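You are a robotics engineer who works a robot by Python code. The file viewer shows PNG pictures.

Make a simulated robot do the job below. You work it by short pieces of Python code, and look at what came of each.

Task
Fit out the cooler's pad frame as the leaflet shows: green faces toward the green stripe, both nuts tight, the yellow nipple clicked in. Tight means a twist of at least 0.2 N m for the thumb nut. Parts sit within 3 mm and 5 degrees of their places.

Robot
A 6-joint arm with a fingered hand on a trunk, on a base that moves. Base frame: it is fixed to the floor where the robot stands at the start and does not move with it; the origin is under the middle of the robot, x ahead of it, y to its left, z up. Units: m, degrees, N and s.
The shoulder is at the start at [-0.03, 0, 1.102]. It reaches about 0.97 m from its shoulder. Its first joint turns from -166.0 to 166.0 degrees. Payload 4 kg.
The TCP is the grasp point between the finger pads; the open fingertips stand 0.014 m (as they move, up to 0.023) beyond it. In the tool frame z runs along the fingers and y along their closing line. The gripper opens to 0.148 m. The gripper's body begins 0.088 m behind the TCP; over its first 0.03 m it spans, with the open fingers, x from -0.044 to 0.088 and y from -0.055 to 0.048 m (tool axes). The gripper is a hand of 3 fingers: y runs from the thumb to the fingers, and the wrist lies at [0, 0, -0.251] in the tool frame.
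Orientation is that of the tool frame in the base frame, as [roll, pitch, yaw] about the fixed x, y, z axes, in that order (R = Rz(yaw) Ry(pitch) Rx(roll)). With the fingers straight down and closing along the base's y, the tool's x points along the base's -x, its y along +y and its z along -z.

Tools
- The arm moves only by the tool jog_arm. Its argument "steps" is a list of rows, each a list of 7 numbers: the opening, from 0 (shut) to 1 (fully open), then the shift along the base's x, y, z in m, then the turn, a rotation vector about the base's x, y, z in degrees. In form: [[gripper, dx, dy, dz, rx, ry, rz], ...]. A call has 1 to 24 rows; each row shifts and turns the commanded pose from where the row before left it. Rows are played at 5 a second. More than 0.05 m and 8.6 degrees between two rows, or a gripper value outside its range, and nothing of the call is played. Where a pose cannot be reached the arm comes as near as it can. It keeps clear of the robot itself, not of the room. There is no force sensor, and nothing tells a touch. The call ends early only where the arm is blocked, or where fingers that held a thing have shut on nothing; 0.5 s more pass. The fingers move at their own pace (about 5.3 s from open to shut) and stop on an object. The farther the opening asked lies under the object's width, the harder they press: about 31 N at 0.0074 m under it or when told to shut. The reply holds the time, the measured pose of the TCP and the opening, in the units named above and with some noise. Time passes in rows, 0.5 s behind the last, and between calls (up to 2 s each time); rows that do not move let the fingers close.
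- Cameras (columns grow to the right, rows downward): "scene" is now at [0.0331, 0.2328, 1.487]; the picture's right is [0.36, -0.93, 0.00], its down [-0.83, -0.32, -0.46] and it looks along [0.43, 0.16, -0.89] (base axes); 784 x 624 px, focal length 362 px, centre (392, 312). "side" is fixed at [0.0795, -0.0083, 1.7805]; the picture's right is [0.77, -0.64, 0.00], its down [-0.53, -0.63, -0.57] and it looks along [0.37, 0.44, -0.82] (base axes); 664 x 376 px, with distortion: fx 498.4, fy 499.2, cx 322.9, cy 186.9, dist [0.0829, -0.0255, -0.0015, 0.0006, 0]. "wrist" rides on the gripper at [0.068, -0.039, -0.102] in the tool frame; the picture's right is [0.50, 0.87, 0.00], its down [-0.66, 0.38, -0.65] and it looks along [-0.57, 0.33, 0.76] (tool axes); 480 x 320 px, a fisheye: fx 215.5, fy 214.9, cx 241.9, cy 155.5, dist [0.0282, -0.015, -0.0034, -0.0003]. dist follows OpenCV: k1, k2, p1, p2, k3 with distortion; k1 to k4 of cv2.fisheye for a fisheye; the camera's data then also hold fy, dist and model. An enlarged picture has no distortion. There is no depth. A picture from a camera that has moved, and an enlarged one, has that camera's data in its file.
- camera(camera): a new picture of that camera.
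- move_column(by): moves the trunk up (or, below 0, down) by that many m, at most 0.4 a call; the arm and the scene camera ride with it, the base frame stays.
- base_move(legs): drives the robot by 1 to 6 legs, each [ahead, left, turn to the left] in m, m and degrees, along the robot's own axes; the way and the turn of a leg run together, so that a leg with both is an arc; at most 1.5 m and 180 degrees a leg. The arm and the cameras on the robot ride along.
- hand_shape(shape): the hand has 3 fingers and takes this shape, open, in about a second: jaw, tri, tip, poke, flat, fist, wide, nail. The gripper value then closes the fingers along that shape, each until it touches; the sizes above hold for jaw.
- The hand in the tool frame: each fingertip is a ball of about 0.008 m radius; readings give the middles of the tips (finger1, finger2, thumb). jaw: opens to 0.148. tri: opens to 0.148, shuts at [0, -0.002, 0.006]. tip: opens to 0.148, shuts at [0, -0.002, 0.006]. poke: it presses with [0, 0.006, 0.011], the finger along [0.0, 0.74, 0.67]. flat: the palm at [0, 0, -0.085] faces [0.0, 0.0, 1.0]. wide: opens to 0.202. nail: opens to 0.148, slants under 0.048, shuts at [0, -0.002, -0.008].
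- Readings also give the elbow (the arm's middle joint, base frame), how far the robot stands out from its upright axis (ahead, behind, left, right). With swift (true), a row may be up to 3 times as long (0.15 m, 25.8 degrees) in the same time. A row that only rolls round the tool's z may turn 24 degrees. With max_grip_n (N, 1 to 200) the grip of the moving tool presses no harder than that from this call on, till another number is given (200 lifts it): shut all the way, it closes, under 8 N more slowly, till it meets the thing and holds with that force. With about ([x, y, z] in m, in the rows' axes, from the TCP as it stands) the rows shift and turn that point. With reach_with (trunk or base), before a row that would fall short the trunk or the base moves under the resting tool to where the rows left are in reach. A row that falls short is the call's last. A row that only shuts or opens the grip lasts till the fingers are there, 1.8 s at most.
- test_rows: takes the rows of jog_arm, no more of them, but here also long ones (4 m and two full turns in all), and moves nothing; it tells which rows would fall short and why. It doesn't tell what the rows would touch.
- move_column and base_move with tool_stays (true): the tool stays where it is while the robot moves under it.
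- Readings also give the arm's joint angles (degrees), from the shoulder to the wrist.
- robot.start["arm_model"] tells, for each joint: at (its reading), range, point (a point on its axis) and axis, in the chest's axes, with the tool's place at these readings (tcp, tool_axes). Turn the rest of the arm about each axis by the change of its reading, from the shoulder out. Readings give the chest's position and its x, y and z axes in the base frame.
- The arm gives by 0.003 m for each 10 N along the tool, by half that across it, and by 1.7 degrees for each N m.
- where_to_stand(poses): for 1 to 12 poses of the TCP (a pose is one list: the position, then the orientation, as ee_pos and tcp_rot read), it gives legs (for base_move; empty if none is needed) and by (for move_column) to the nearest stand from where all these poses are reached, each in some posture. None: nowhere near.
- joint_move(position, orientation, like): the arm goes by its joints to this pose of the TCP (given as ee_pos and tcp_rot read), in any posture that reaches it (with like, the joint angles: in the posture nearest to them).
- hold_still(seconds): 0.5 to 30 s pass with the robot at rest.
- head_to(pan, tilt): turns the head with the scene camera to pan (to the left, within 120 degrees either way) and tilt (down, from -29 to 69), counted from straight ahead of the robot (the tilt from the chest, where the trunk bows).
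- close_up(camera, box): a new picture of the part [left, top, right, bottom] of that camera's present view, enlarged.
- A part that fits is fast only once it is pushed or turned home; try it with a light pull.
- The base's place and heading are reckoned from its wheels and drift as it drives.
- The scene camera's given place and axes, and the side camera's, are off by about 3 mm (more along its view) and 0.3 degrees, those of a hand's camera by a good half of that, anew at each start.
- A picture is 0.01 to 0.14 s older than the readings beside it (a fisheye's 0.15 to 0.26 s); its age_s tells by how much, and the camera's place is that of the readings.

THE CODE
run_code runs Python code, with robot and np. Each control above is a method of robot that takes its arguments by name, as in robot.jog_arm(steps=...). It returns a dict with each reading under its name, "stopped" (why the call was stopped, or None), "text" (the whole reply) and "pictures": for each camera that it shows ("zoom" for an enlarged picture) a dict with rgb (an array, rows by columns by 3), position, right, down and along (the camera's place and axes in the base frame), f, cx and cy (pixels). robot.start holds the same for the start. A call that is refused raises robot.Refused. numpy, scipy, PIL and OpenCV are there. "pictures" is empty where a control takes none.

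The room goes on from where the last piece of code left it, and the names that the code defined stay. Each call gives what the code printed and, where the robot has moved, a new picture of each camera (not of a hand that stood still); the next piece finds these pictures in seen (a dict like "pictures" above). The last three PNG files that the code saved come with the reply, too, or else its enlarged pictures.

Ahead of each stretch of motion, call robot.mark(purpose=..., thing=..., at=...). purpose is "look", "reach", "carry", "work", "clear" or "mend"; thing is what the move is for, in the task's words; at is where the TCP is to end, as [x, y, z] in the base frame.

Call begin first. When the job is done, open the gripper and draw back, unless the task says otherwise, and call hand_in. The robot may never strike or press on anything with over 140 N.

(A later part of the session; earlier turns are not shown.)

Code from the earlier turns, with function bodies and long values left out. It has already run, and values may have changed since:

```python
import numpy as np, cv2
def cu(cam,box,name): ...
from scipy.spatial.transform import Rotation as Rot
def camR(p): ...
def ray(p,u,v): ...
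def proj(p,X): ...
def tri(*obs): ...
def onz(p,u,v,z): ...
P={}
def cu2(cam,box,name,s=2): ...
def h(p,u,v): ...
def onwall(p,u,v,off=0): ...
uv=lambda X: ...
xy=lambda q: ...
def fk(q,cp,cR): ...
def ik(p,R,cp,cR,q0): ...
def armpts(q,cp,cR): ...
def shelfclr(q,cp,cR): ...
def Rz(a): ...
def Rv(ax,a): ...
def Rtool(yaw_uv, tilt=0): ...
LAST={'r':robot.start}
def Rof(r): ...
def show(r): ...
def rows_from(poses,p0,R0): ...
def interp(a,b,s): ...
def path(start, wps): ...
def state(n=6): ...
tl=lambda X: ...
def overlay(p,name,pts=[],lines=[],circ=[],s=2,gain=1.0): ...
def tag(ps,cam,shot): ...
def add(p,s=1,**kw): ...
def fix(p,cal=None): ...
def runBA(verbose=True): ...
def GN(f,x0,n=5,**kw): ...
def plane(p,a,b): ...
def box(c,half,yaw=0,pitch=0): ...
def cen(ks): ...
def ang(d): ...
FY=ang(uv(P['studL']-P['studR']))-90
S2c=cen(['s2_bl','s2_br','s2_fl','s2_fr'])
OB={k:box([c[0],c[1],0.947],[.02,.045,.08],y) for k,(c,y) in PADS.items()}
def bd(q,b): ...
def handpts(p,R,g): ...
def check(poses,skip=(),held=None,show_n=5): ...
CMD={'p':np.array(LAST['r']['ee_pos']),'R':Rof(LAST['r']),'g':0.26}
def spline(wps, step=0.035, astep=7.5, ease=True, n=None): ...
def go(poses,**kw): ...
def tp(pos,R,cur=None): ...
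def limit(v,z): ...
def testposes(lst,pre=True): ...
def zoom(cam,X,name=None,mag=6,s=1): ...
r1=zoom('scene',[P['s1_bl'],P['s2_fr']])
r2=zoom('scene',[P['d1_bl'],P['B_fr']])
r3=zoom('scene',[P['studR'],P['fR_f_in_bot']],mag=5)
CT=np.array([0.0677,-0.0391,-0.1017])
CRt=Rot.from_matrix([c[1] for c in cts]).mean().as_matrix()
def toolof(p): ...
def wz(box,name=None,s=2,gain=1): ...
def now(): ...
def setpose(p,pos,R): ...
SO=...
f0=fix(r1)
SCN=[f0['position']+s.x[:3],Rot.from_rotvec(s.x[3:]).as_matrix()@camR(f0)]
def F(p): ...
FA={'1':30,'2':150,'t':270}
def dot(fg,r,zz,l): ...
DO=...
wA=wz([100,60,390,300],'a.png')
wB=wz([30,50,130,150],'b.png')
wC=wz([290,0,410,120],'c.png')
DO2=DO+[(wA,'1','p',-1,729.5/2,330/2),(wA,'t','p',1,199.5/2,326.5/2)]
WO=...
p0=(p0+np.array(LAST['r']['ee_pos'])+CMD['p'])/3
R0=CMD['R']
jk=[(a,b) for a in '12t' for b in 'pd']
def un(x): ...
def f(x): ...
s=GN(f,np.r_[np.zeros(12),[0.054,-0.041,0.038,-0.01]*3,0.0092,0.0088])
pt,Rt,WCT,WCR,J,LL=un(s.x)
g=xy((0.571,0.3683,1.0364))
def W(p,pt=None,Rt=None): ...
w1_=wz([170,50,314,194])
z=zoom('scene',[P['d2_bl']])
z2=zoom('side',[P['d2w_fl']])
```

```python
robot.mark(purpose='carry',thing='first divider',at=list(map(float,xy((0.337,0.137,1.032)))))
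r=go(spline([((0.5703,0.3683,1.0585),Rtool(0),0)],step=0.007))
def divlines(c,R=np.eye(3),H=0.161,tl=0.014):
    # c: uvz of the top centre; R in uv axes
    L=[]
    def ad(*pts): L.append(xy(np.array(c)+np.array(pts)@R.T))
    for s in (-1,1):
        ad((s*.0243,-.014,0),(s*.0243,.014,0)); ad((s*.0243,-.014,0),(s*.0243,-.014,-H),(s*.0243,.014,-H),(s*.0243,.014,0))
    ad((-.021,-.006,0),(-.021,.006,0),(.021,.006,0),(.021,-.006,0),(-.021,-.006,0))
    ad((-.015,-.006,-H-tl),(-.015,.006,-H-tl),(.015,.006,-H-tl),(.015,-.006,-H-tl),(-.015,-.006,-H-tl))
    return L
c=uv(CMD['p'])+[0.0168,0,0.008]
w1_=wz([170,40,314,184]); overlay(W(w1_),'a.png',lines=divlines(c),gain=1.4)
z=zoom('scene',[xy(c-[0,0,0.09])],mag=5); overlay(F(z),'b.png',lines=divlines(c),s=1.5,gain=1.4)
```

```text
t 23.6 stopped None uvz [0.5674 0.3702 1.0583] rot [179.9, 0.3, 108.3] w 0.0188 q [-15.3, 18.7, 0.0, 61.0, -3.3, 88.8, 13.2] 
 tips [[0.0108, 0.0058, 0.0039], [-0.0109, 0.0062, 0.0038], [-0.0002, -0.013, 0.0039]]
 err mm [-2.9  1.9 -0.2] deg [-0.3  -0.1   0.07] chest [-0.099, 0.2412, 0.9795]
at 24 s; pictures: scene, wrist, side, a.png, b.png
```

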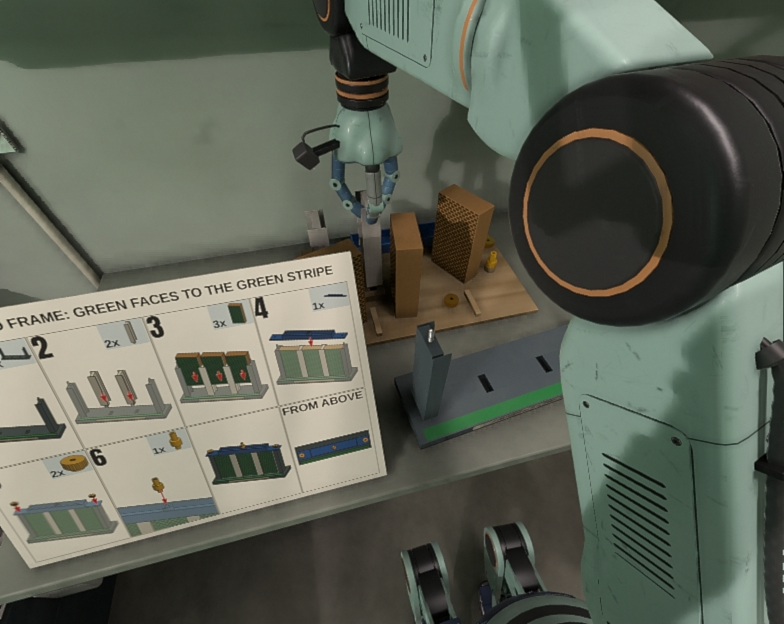

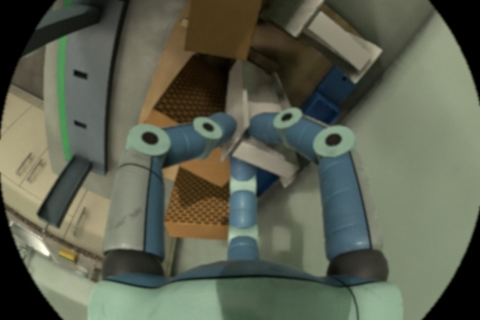

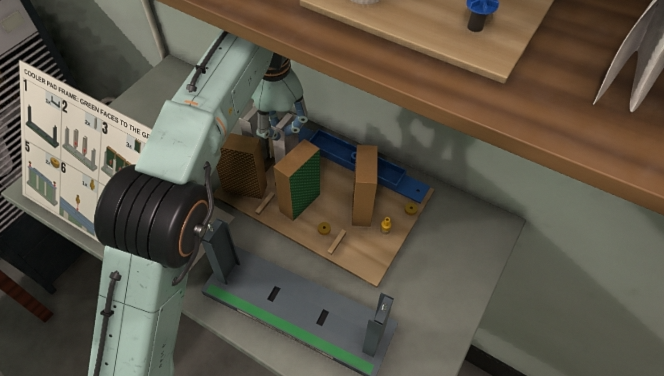

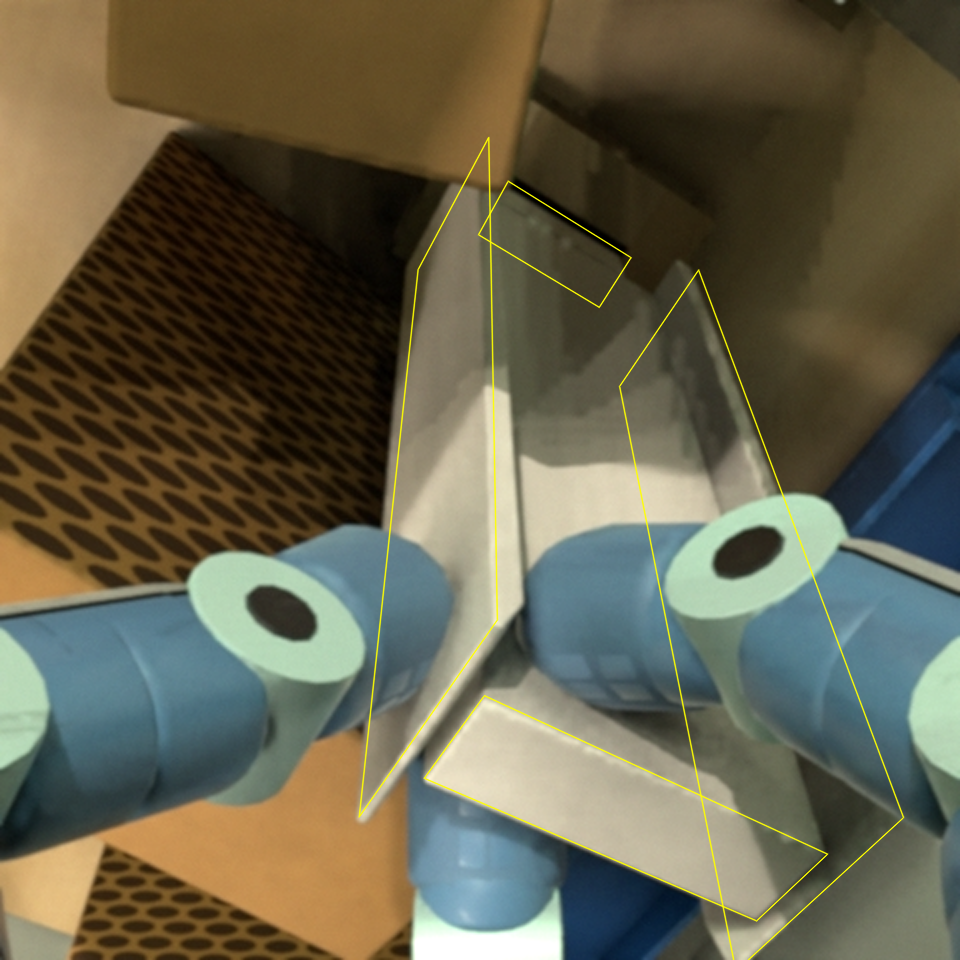

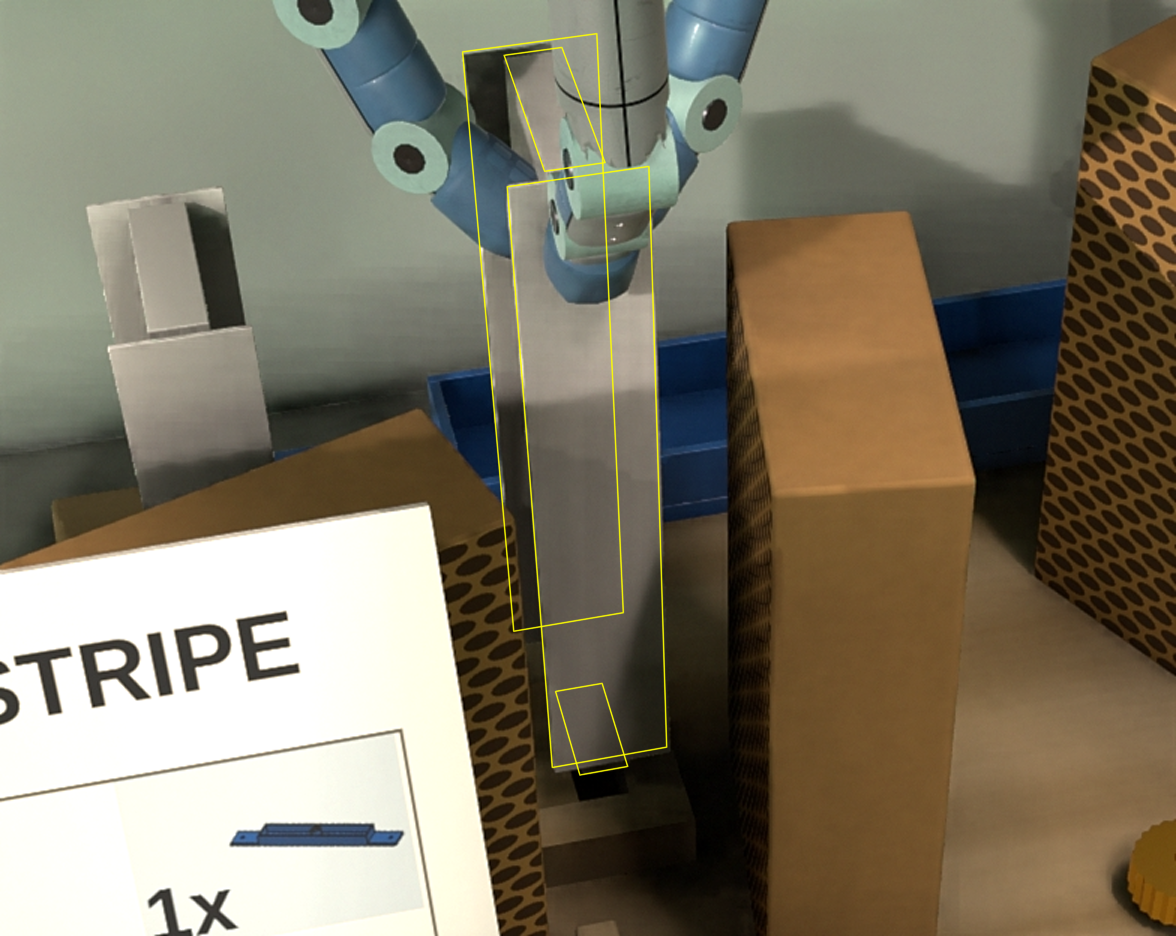

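```python
FU=np.array([np.cos(np.radians(FY)),np.sin(np.radians(FY)),0]); FV=np.array([-FU[1],FU[0],0])
tg=S2c-0.0165*FU; tg[2]=1.050
held=[np.array([sx*0.014,0.0168+sy*0.024,zz]) for sx in(-1,1) for sy in(-1,0,1) for zz in(-0.008,0.07,0.153)]+[np.array([0,0.0168,0.167])]
ps=spline([((0.53,0.368,1.059),Rtool(0),0,0.022),((0.458,0.3675,1.059),Rtool(0),0,0.026),((0.428,0.325,1.059),Rtool(1),0,0.03),((0.385,0.20,1.059),Rtool(4),0),(tg+[0.004,0.006,0.006],Rtool(FY),0),(tg,Rtool(FY),0,0.008)],step=0.035)
check(ps,skip=['d2'],held=held,show_n=7); t=robot.test_rows(steps=rows_from(ps,CMD['p'],CMD['R'])); print(len(ps),t['text'])
if not t.get('would fall short'):
    r=go(ps); now(); del OB['d2']
    c=uv(CMD['p'])+0.0165*FU+[0,0,0.008]
    sl=[P[k] for k in ['s2_bl','s2_br','s2_fl','s2_fr']]
    w1_=wz([215,35,295,115],'a.png',gain=1.4)
    z=zoom('scene',[xy(S2c+[0,0,0.04])]); z2=zoom('side',[xy(S2c+[0,0,0.02])])
    overlay(F(z),'b.png',s=1.5,gain=1.4); overlay(F(z2),'c.png',gain=1.4)
```

```text
clear [('B*', (0.0107, 4)), ('A*', (0.011, 2)), ('shelf', (0.0145, 2)), ('A', (0.0234, 2)), ('B', (0.0239, 2)), ('tray*', (0.0247, 0)), ('leaflet', (0.0267, 5))]
q [-18. -16.  63.  -4.  76. -31.] [ 24.  17. 110.   5.  88.  17.] end [ 24. -16. 110.   5.  76. -31.]
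15 every row is in reach
fingertips at the last pose, as now bent (base frame): [[0.277, 0.249, 1.045], [0.286, 0.228, 1.045], [0.264, 0.231, 1.045]]
t 27.0 stopped None uvz [0.3374 0.1377 1.0486] rot [179.8, 0.2, 113.2] w 0.0188 q [23.4, -16.5, 0.0, 110.2, 4.9, 75.3, -30.9] 
 tips [[0.0112, 0.0068, 0.0042], [-0.0112, 0.0071, 0.0043], [-0.0002, -0.013, 0.0039]]
 err mm [ 0.1  0.4 -1.4] deg [-0.18 -0.22 -0.16] chest [-0.0989, 0.2412, 0.9795]
cam-tool [0.3367 0.1373 1.0479] [ 0.01 -0.14 -0.33] cmd [0.3373 0.1373 1.05  ]
at 27 s; pictures: scene, wrist, side, a.png, b.png, c.png
```

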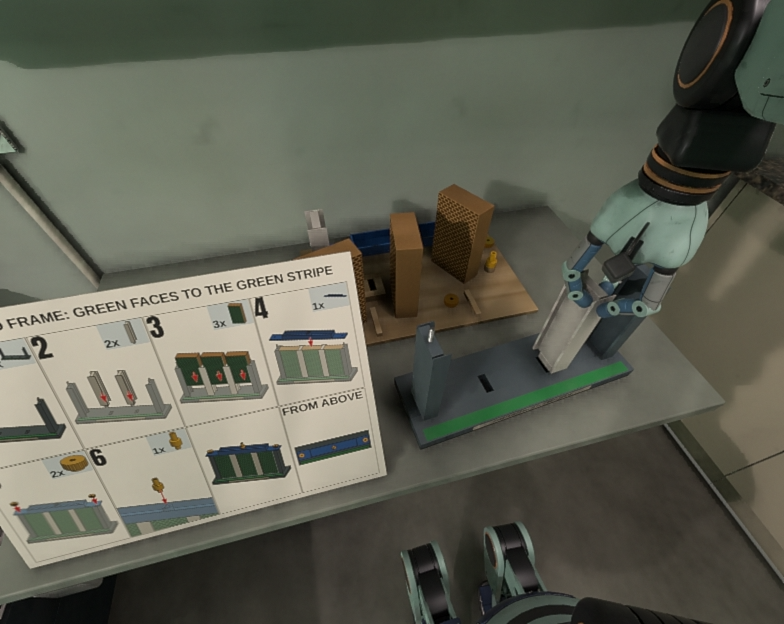

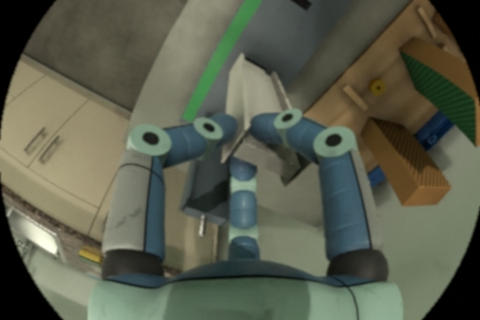

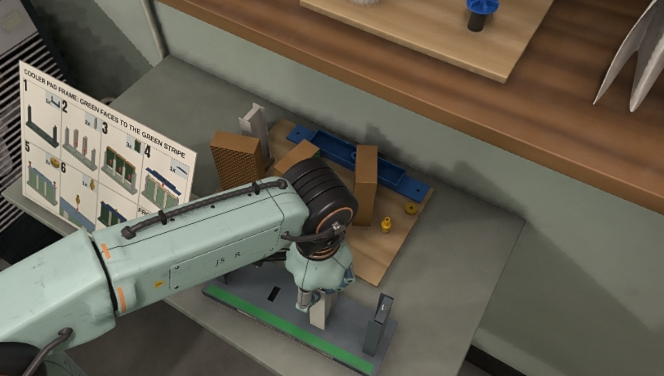

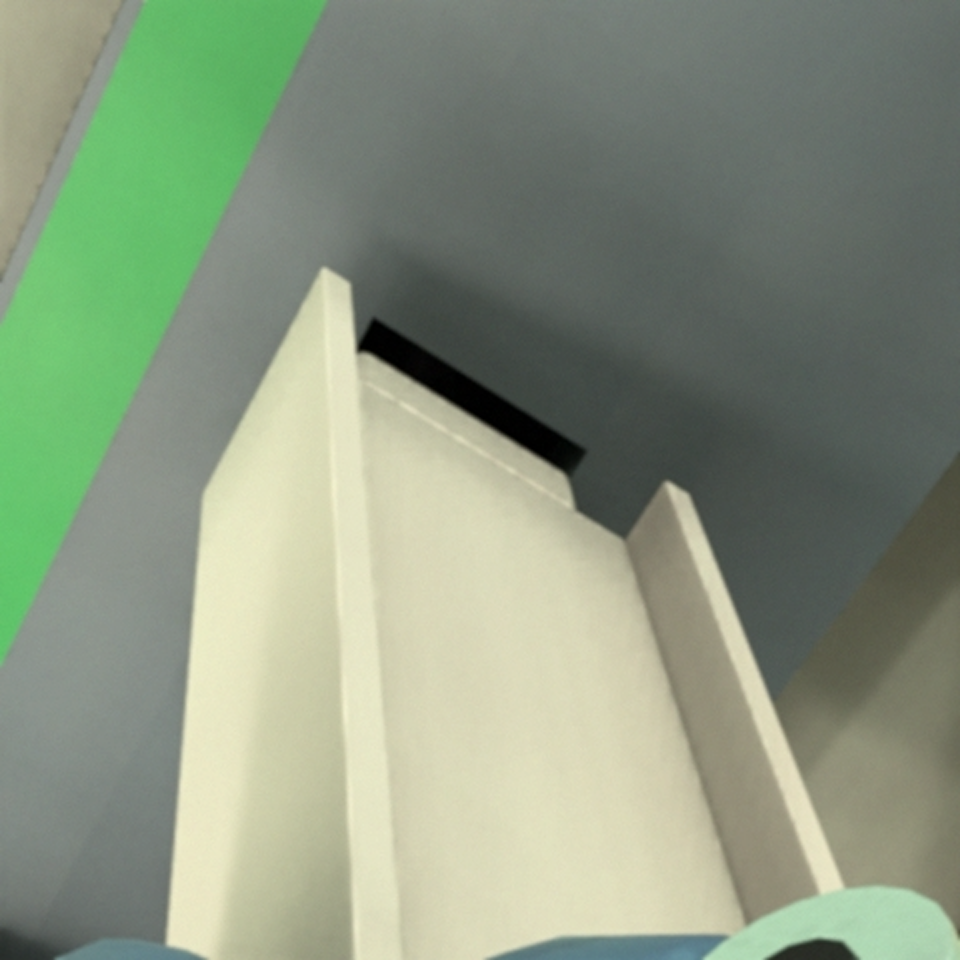

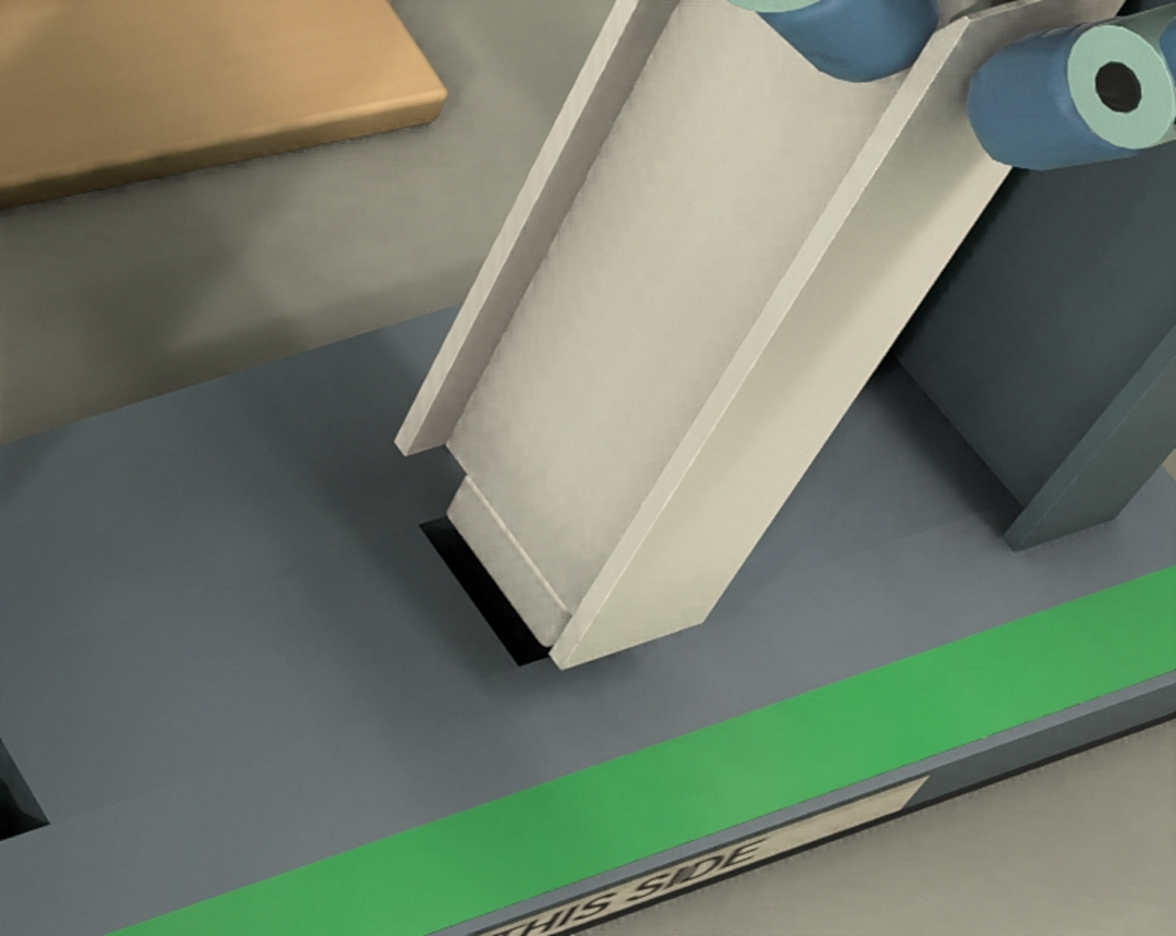

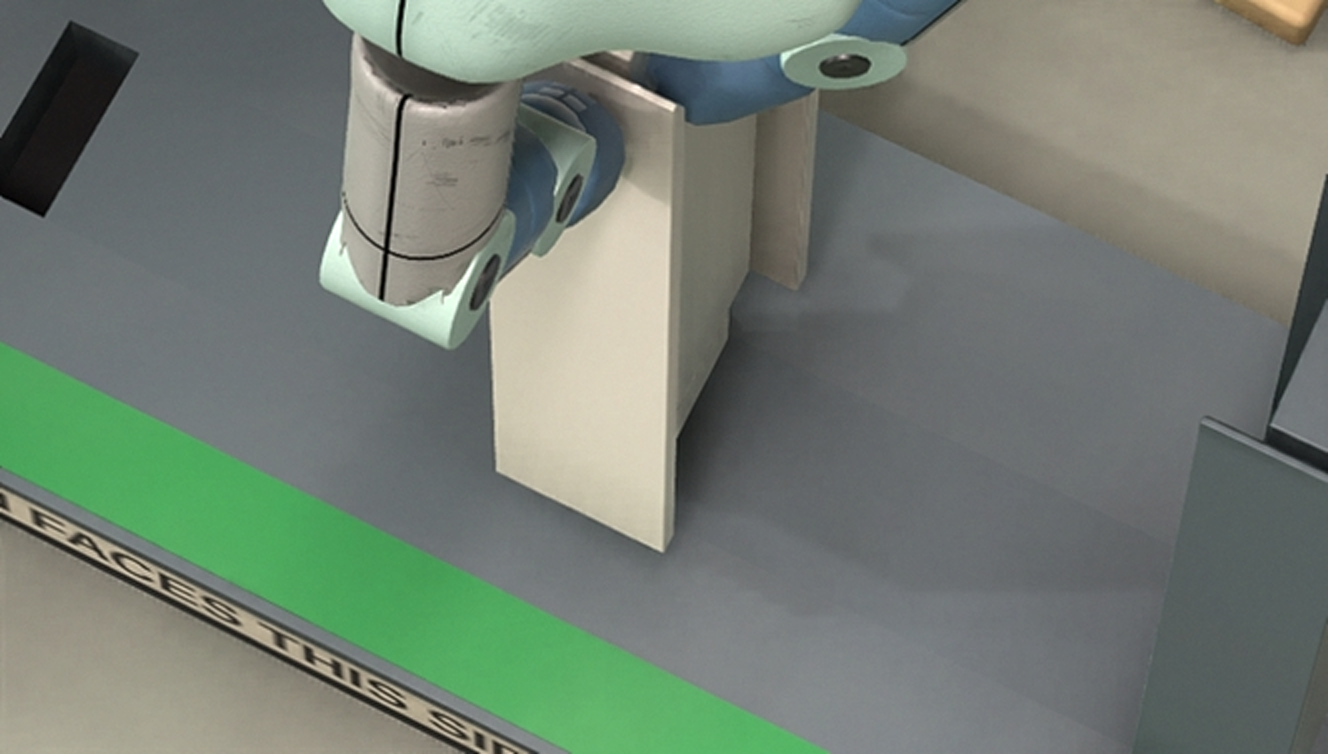

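```python
def anchor(p,refs,s):
    q=F(p); d=np.mean([np.array(x)/s-proj(q,P[k])[0] for k,x in refs.items()],0); print('anchor',d.round(2)); q['cx']+=d[0]; q['cy']+=d[1]; return q
def fitdiv(obs,c0):
    # obs: (pic,scale,(ia,ib,iz),u,v); ia: +-2 outer, +-1 inner; ib: +-2 flange edge, +-1 web
    def f(x):
        R=Rot.from_rotvec(x[3:6]).as_matrix()@Rz(FY); res=[(x[6:]-[.024,.021,.014,.161])/0.0004]
        for p,s,(ia,ib,iz),u,v in obs:
            m=np.array([np.sign(ia)*(x[6] if abs(ia)==2 else x[7]),np.sign(ib)*(x[8] if abs(ib)==2 else .006),iz*x[9]])
            res.append((proj(p,xy(x[:3]+R@m))[0]-[u/s,v/s])/0.6)
        return np.concatenate(res)
    s=GN(f,np.r_[c0,0,0,0,.024,.021,.014,.161]); print('rms',np.sqrt(np.mean(s.fun**2)).round(2),'off mm',((s.x[:3]-c0)*1000).round(2),'rot',np.degrees(s.x[3:6]).round(2),s.x[6:]); return s.x
a=anchor(z,dict(s2_bl=(418,524),s2_fl=(519,667)),1.5); b=anchor(z2,dict(s1_bl=(71,20),s1_br=(139,52),s1_fr=(45,217)),2)
x=fitdiv([(a,1.5,(-2,2,0),562,670),(a,1.5,(-2,-2,0),705,622),(a,1.5,(-1,2,0),550,655),(a,1.5,(1,2,0),405,456),(a,1.5,(2,2,0),394,442),(a,1.5,(1,1,0),447,443),(a,1.5,(-2,2,1),969,19),
(b,2,(-2,2,0),497,470),(b,2,(-2,-2,0),664,552),(b,2,(-1,-2,0),674,537),(b,2,(1,-2,0),797,290),(b,2,(2,-2,0),805,275),(b,2,(-2,-2,1),676,106)],S2c)
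R=Rot.from_rotvec(x[3:6]).as_matrix()@Rz(FY)
for tl_ in (0.010,0.012): print(1.5*proj(a,xy(x[:3]+R@[.015,.006,-tl_])),2*proj(b,xy(x[:3]+R@[.015,-.006,-tl_])))
```

```text
anchor [-0.83  0.22]
anchor [ 0.1  -0.23]
rms 0.97 off mm [-1.36 -1.76 18.81] rot [-0.14  0.88 -0.03] [0.0243 0.0213 0.0141 0.1605]
[[448.9112 504.1611]] [[730.8571 327.9445]]
[[445.5142 510.516 ]] [[730.6391 332.9035]]
at 27 s; pictures: none, as the robot has not moved
```

```python
def correct(cur,rotuv,new):
    # move the held thing so its point cur (uvz) goes to new and its rotation error is removed
    D=Rot.from_rotvec(-xy(rotuv)).as_matrix()
    return uv(xy(new)+D@(CMD['p']-xy(cur))),D@CMD['R']
p_,R_=correct(x[:3],x[3:6],S2c+[0,0,0.0145])
r=go(spline([(p_,R_,0)],n=2))
w1_=wz([215,35,295,115],'a.png',gain=1.4)
z=zoom('scene',[xy(S2c+[0,0,0.04])]); z2=zoom('side',[xy(S2c+[0,0,0.02])])
overlay(F(z),'b.png',s=1.5,gain=1.4); overlay(F(z2),'c.png',gain=1.4)
```

```text
t 27.7 stopped None uvz [0.3355 0.1398 1.0459] rot [179.5, 0.2, 113.3] w 0.0179 q [23.2, -17.0, 0.0, 111.2, 4.9, 74.3, -30.8] 
 tips [[0.0112, 0.0068, 0.0042], [-0.0112, 0.0071, 0.0043], [0.0006, -0.0119, 0.0038]]
 err mm [-0.8  1.1  0.5] deg [-0.29  0.37 -0.1 ] chest [-0.0989, 0.2412, 0.9795]
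at 28 s; pictures: scene, wrist, side, a.png, b.png, c.png
```

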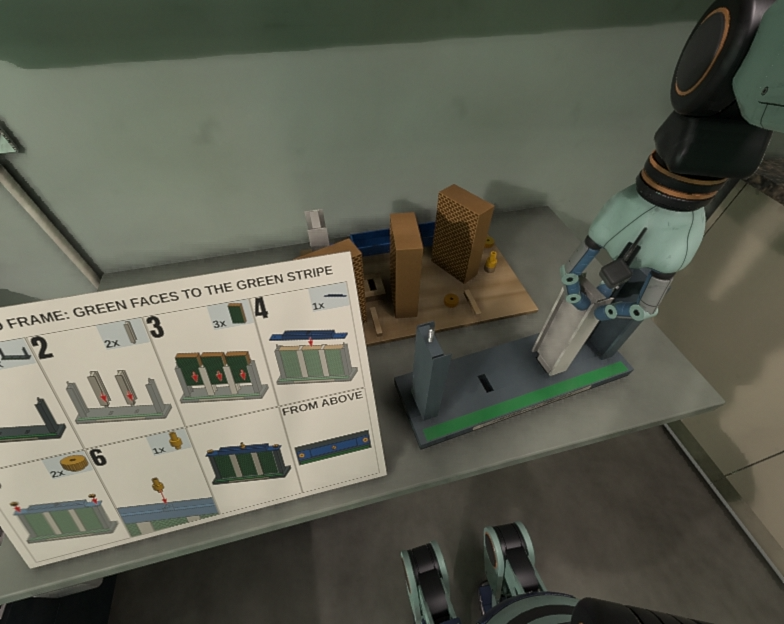

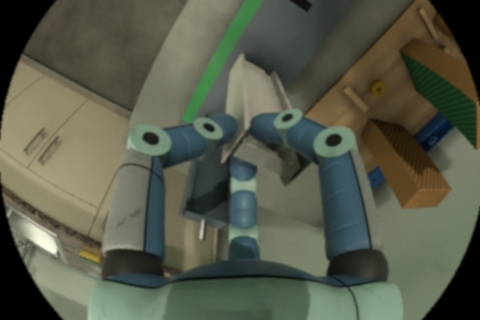

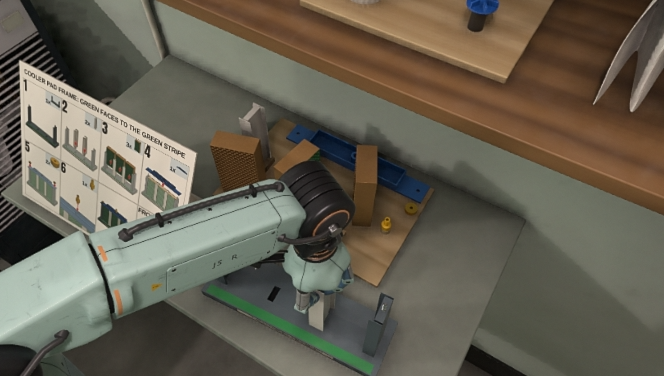

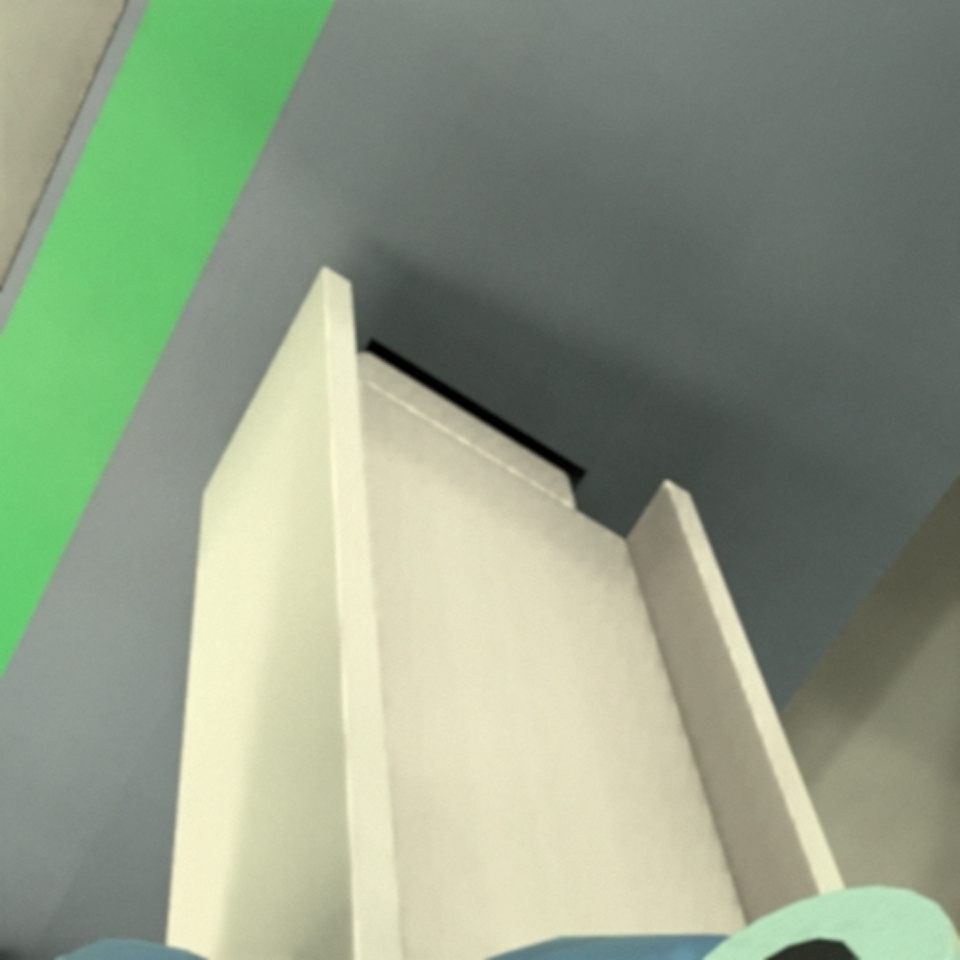

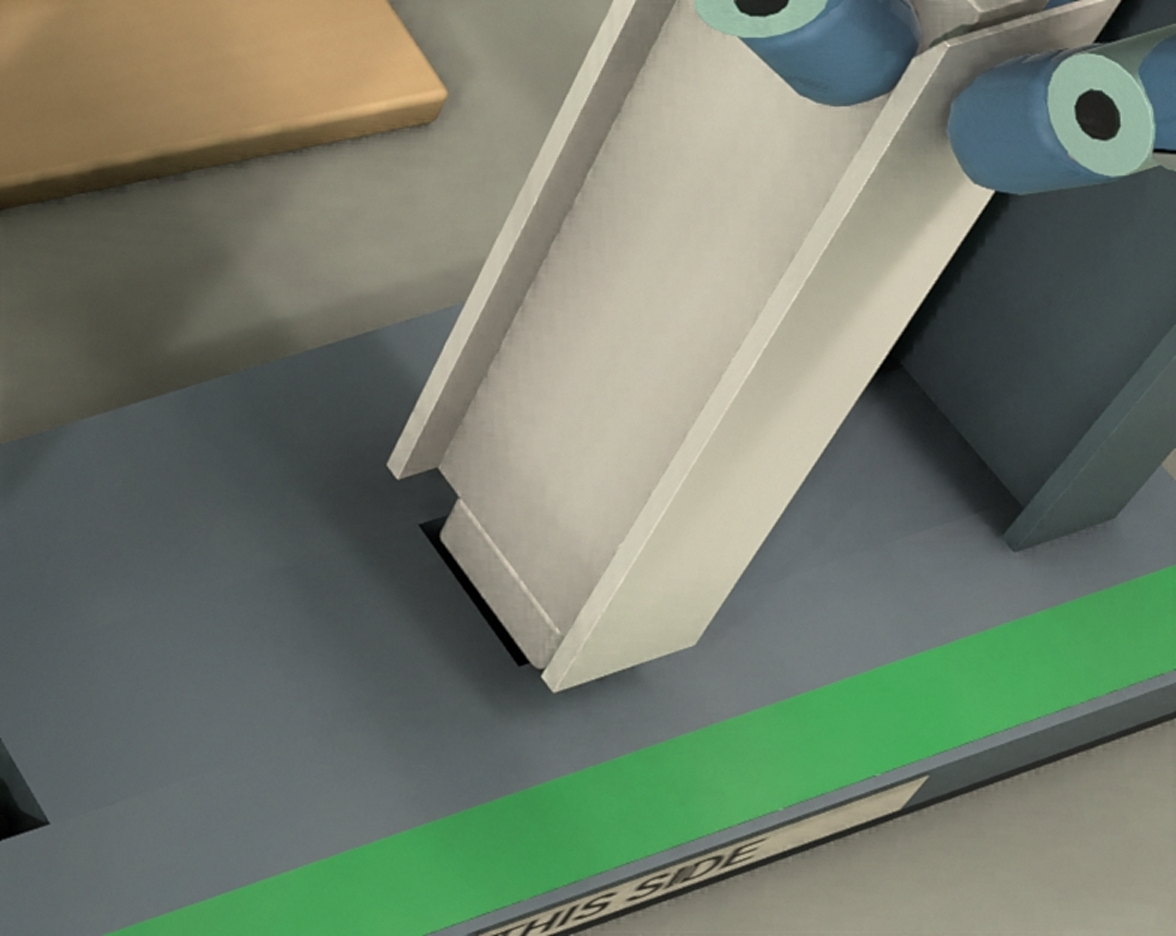

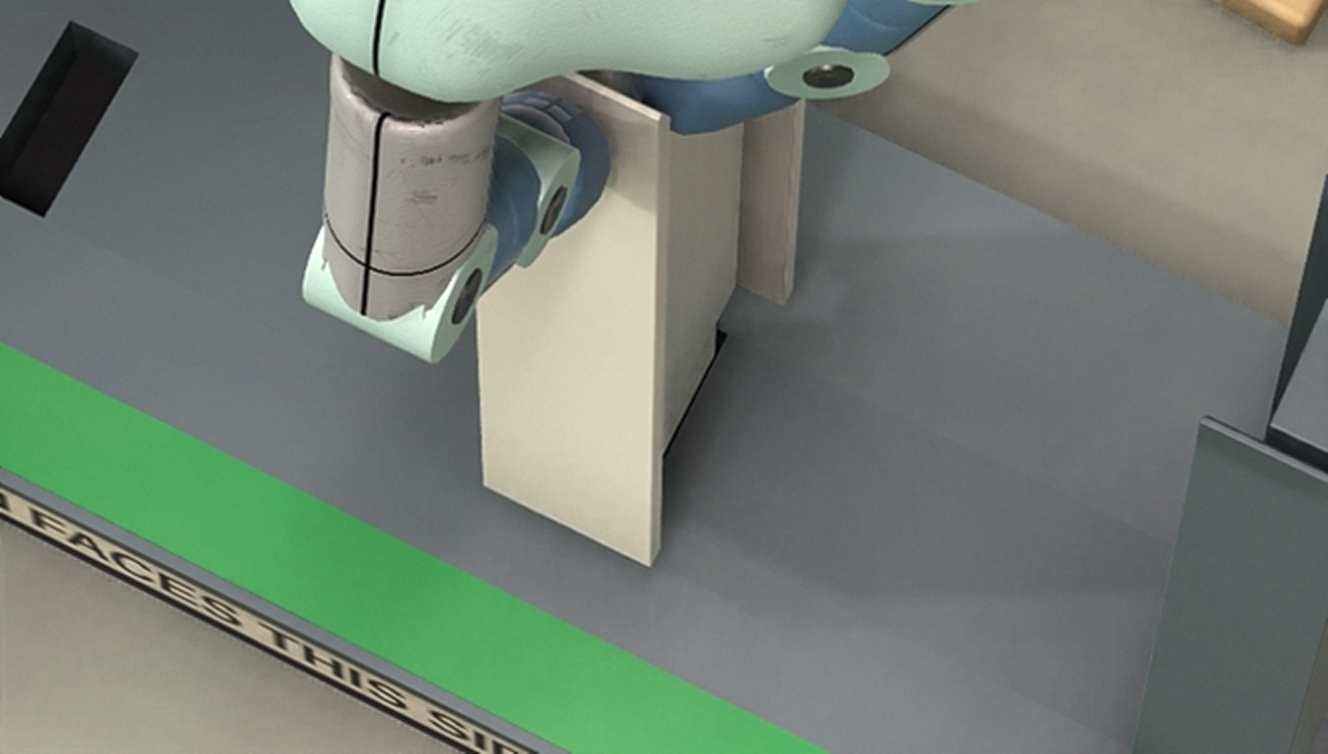

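```python
a=anchor(z,dict(s2_bl=(418,524),s2_fl=(519,667)),1.5); b=anchor(z2,dict(s1_bl=(71,20),s1_br=(139,52),s1_fr=(45,217),s2_br=(728,334)),2)
x=fitdiv([(a,1.5,(-2,2,0),554,693),(a,1.5,(-2,-2,0),696,645),(a,1.5,(-1,2,0),541,677),(a,1.5,(1,2,0),398,479),(a,1.5,(2,2,0),387,465),(a,1.5,(1,1,0),440,466),(a,1.5,(-2,2,1),948,44),
(b,2,(-2,2,0),484,485),(b,2,(-2,-2,0),651,567),(b,2,(-1,-2,0),661,552),(b,2,(1,-2,0),784,305),(b,2,(2,-2,0),793,290),(b,2,(-2,-2,1),660,118)],S2c)
now(); print(2*proj(b,xy(x[:3]+[0,0,0.0])))
```

```text
anchor [-0.83  0.22]
anchor [ 0.05 -0.17]
rms 0.88 off mm [-3.14 -0.66 14.81] rot [-0.33  1.25 -0.19] [0.0244 0.0213 0.0141 0.1607]
cam-tool [0.3347 0.1406 1.0442] [-0.2   0.36 -0.17] cmd [0.3363 0.1387 1.0454]
[[640.2424 386.2558]]
at 28 s; pictures: none, as the robot has not moved
```

```python
zz=zoom('scene',[xy(S2c+[0,0,0.04])]); zz2=zoom('side',[xy(S2c+[0,0,0.02])]); ww=wz([215,35,295,115],'a.png',gain=1.4)
def track(p0,p1,u,v,w=18,sr=30):
    g0=cv2.cvtColor(p0['rgb'],cv2.COLOR_RGB2GRAY).astype('f4'); g1=cv2.cvtColor(p1['rgb'],cv2.COLOR_RGB2GRAY).astype('f4')
    u1=u-p0['cx']+p1['cx']; v1=v-p0['cy']+p1['cy']
    t=cv2.getRectSubPix(g0,(2*w+1,2*w+1),(u-.5,v-.5)); s=cv2.getRectSubPix(g1,(2*(w+sr)+1,2*(w+sr)+1),(u1-.5,v1-.5))
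    m=cv2.matchTemplate(s,t,cv2.TM_CCOEFF_NORMED); j,i=np.unravel_index(m[1:-1,1:-1].argmax(),m[1:-1,1:-1].shape); j+=1;i+=1
    sub=lambda a,b,c:0.5*(a-c)/(a-2*b+c)
    return u1+i-sr+sub(*m[j,i-1:i+2]),v1+j-sr+sub(*m[j-1:j+2,i]),m[j,i]
print(np.array(track(z,zz,554/1.5,693/1.5))*1.5,np.array(track(z,zz,948/1.5,44/1.5))*1.5,np.array(track(z2,zz2,651/2,567/2))*2,np.array(track(z2,zz2,660/2,118/2))*2)
overlay(F(zz),'b.png',s=1.5,gain=1.4); overlay(F(zz2),'c.png',gain=1.4)
```

```text
[553.9979 692.9875   1.4997] [947.9951  44.0047   1.4993] [650.991  566.962    1.9979] [660.0109 117.9996   1.9996]
at 28 s; pictures: a.png, b.png, c.png
```

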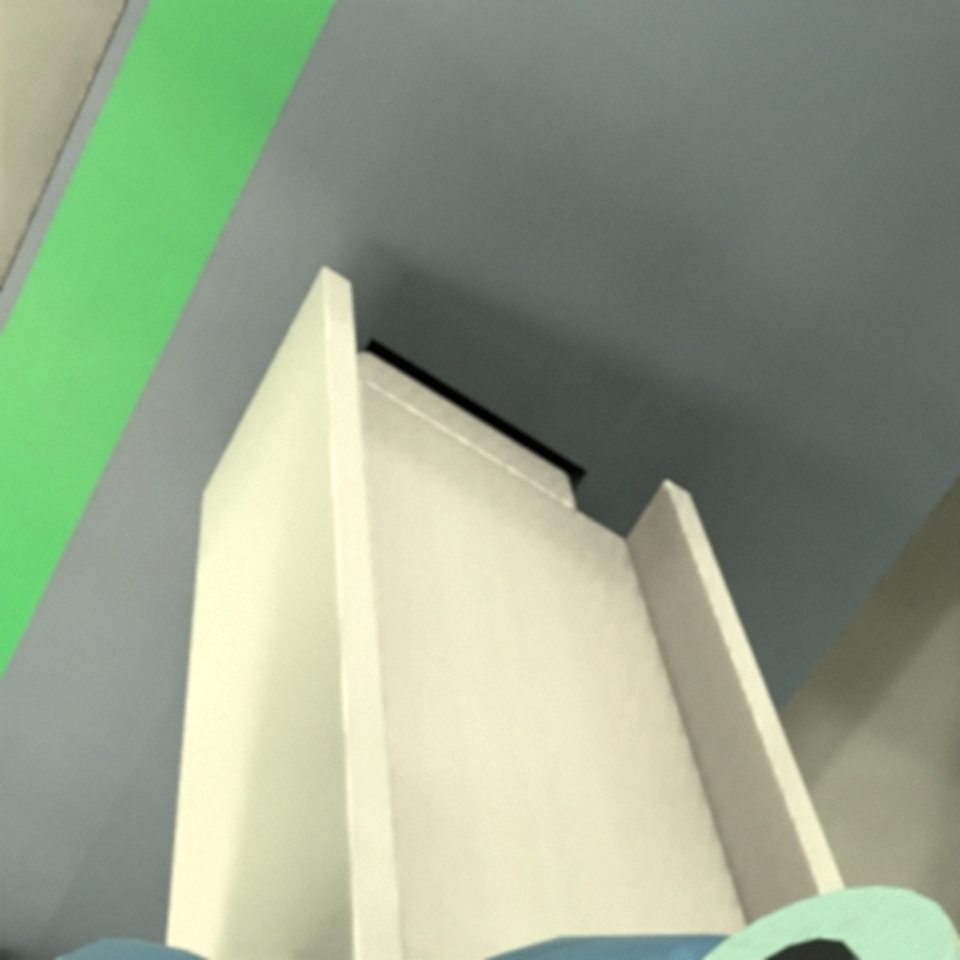

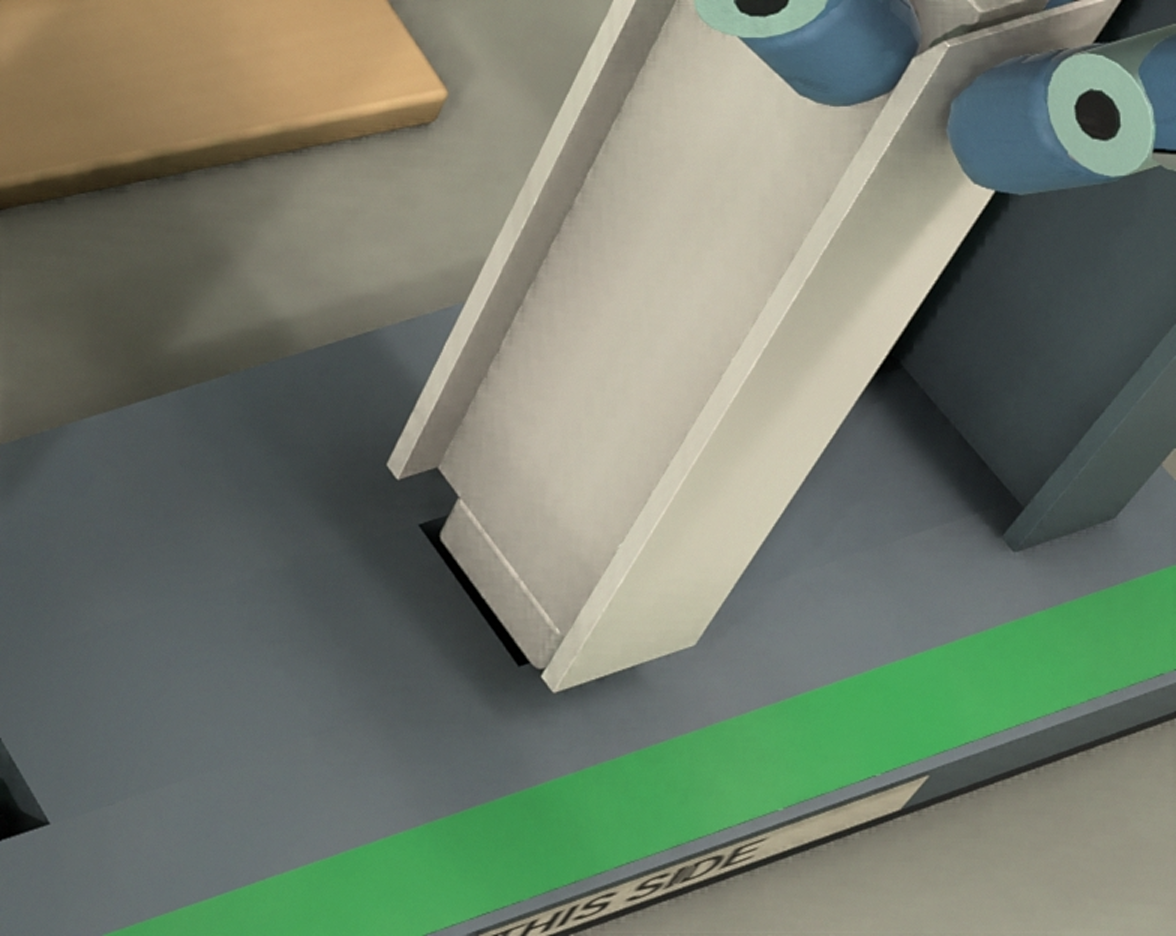

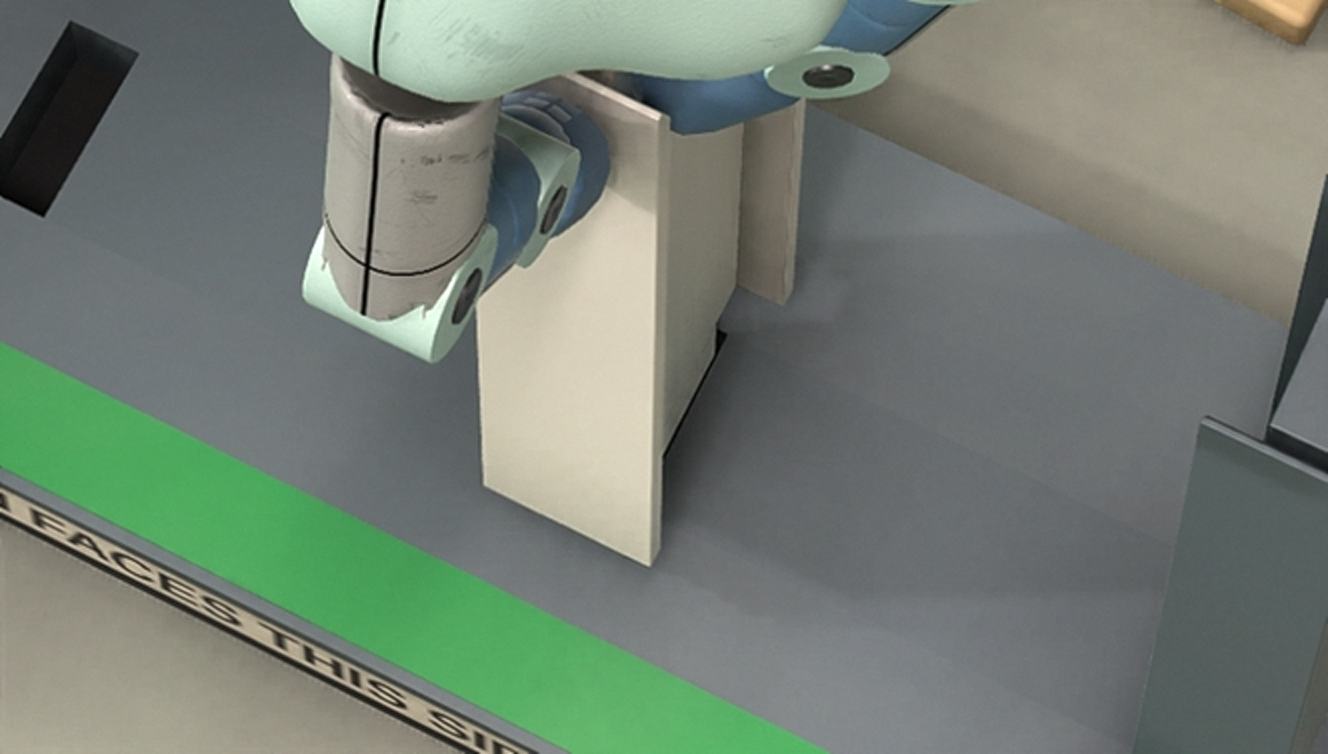

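```python
DOBS=[(z,1.5,(-2,2,0),554,693),(z,1.5,(-2,-2,0),696,645),(z,1.5,(-1,2,0),541,677),(z,1.5,(1,2,0),398,479),(z,1.5,(2,2,0),387,465),(z,1.5,(1,1,0),440,466),(z,1.5,(-2,2,1),948,44),
(z2,2,(-2,2,0),484,485),(z2,2,(-2,-2,0),651,567),(z2,2,(-1,-2,0),661,552),(z2,2,(1,-2,0),784,305),(z2,2,(2,-2,0),793,290),(z2,2,(-2,-2,1),660,118)]
def shift(d,g=None,n=2,**kw): return go(spline([(uv(CMD['p'])+np.array(d)*0.001,CMD['R'],CMD['g'] if g is None else g)],n=n),**kw)
def remeasure(c,DOBS,da=(-0.83,0.22),db=(0.05,-0.17)):
    zz=zoom('scene',[xy(c+[0,0,0.04])]); zz2=zoom('side',[xy(c+[0,0,0.02])]); wz([215,35,295,115],'a.png',gain=1.4,s=1.5)
    a=F(zz); a['cx']+=da[0]; a['cy']+=da[1]; b=F(zz2); b['cx']+=db[0]; b['cy']+=db[1]; o=[]
    for p,s,m,u,v in DOBS:
        uu,vv,q=track(p,zz if p['cam']=='scene' else zz2,u/s,v/s,w=9,sr=45)
        if q>0.85: o.append((a if p['cam']=='scene' else b,1,m,uu,vv))
    overlay(a,'b.png',s=1,gain=1.4); overlay(b,'c.png',gain=1.4,s=1.5); print(len(o))
    return fitdiv(o,c)
r=shift([3.3,0.7,0]); x=remeasure(S2c,DOBS)
```

```text
t 28.5 stopped None uvz [0.3396 0.1405 1.0428] rot [179.5, 0.2, 113.3] w 0.018 q [22.8, -16.5, 0.0, 110.8, 4.8, 74.2, -30.4] 
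 tips [[0.0112, 0.0068, 0.0042], [-0.0112, 0.0071, 0.0043], [0.0006, -0.0119, 0.0038]]
 err mm [ 0.   1.1 -2.6] deg [-0.29  0.37 -0.1 ] chest [-0.099, 0.2412, 0.9795]
13
rms 0.93 off mm [ 0.16 -0.41 13.96] rot [-0.33  1.52 -0.15] [0.0245 0.0213 0.014  0.1608]
at 29 s; pictures: scene, wrist, side, a.png, b.png, c.png
```

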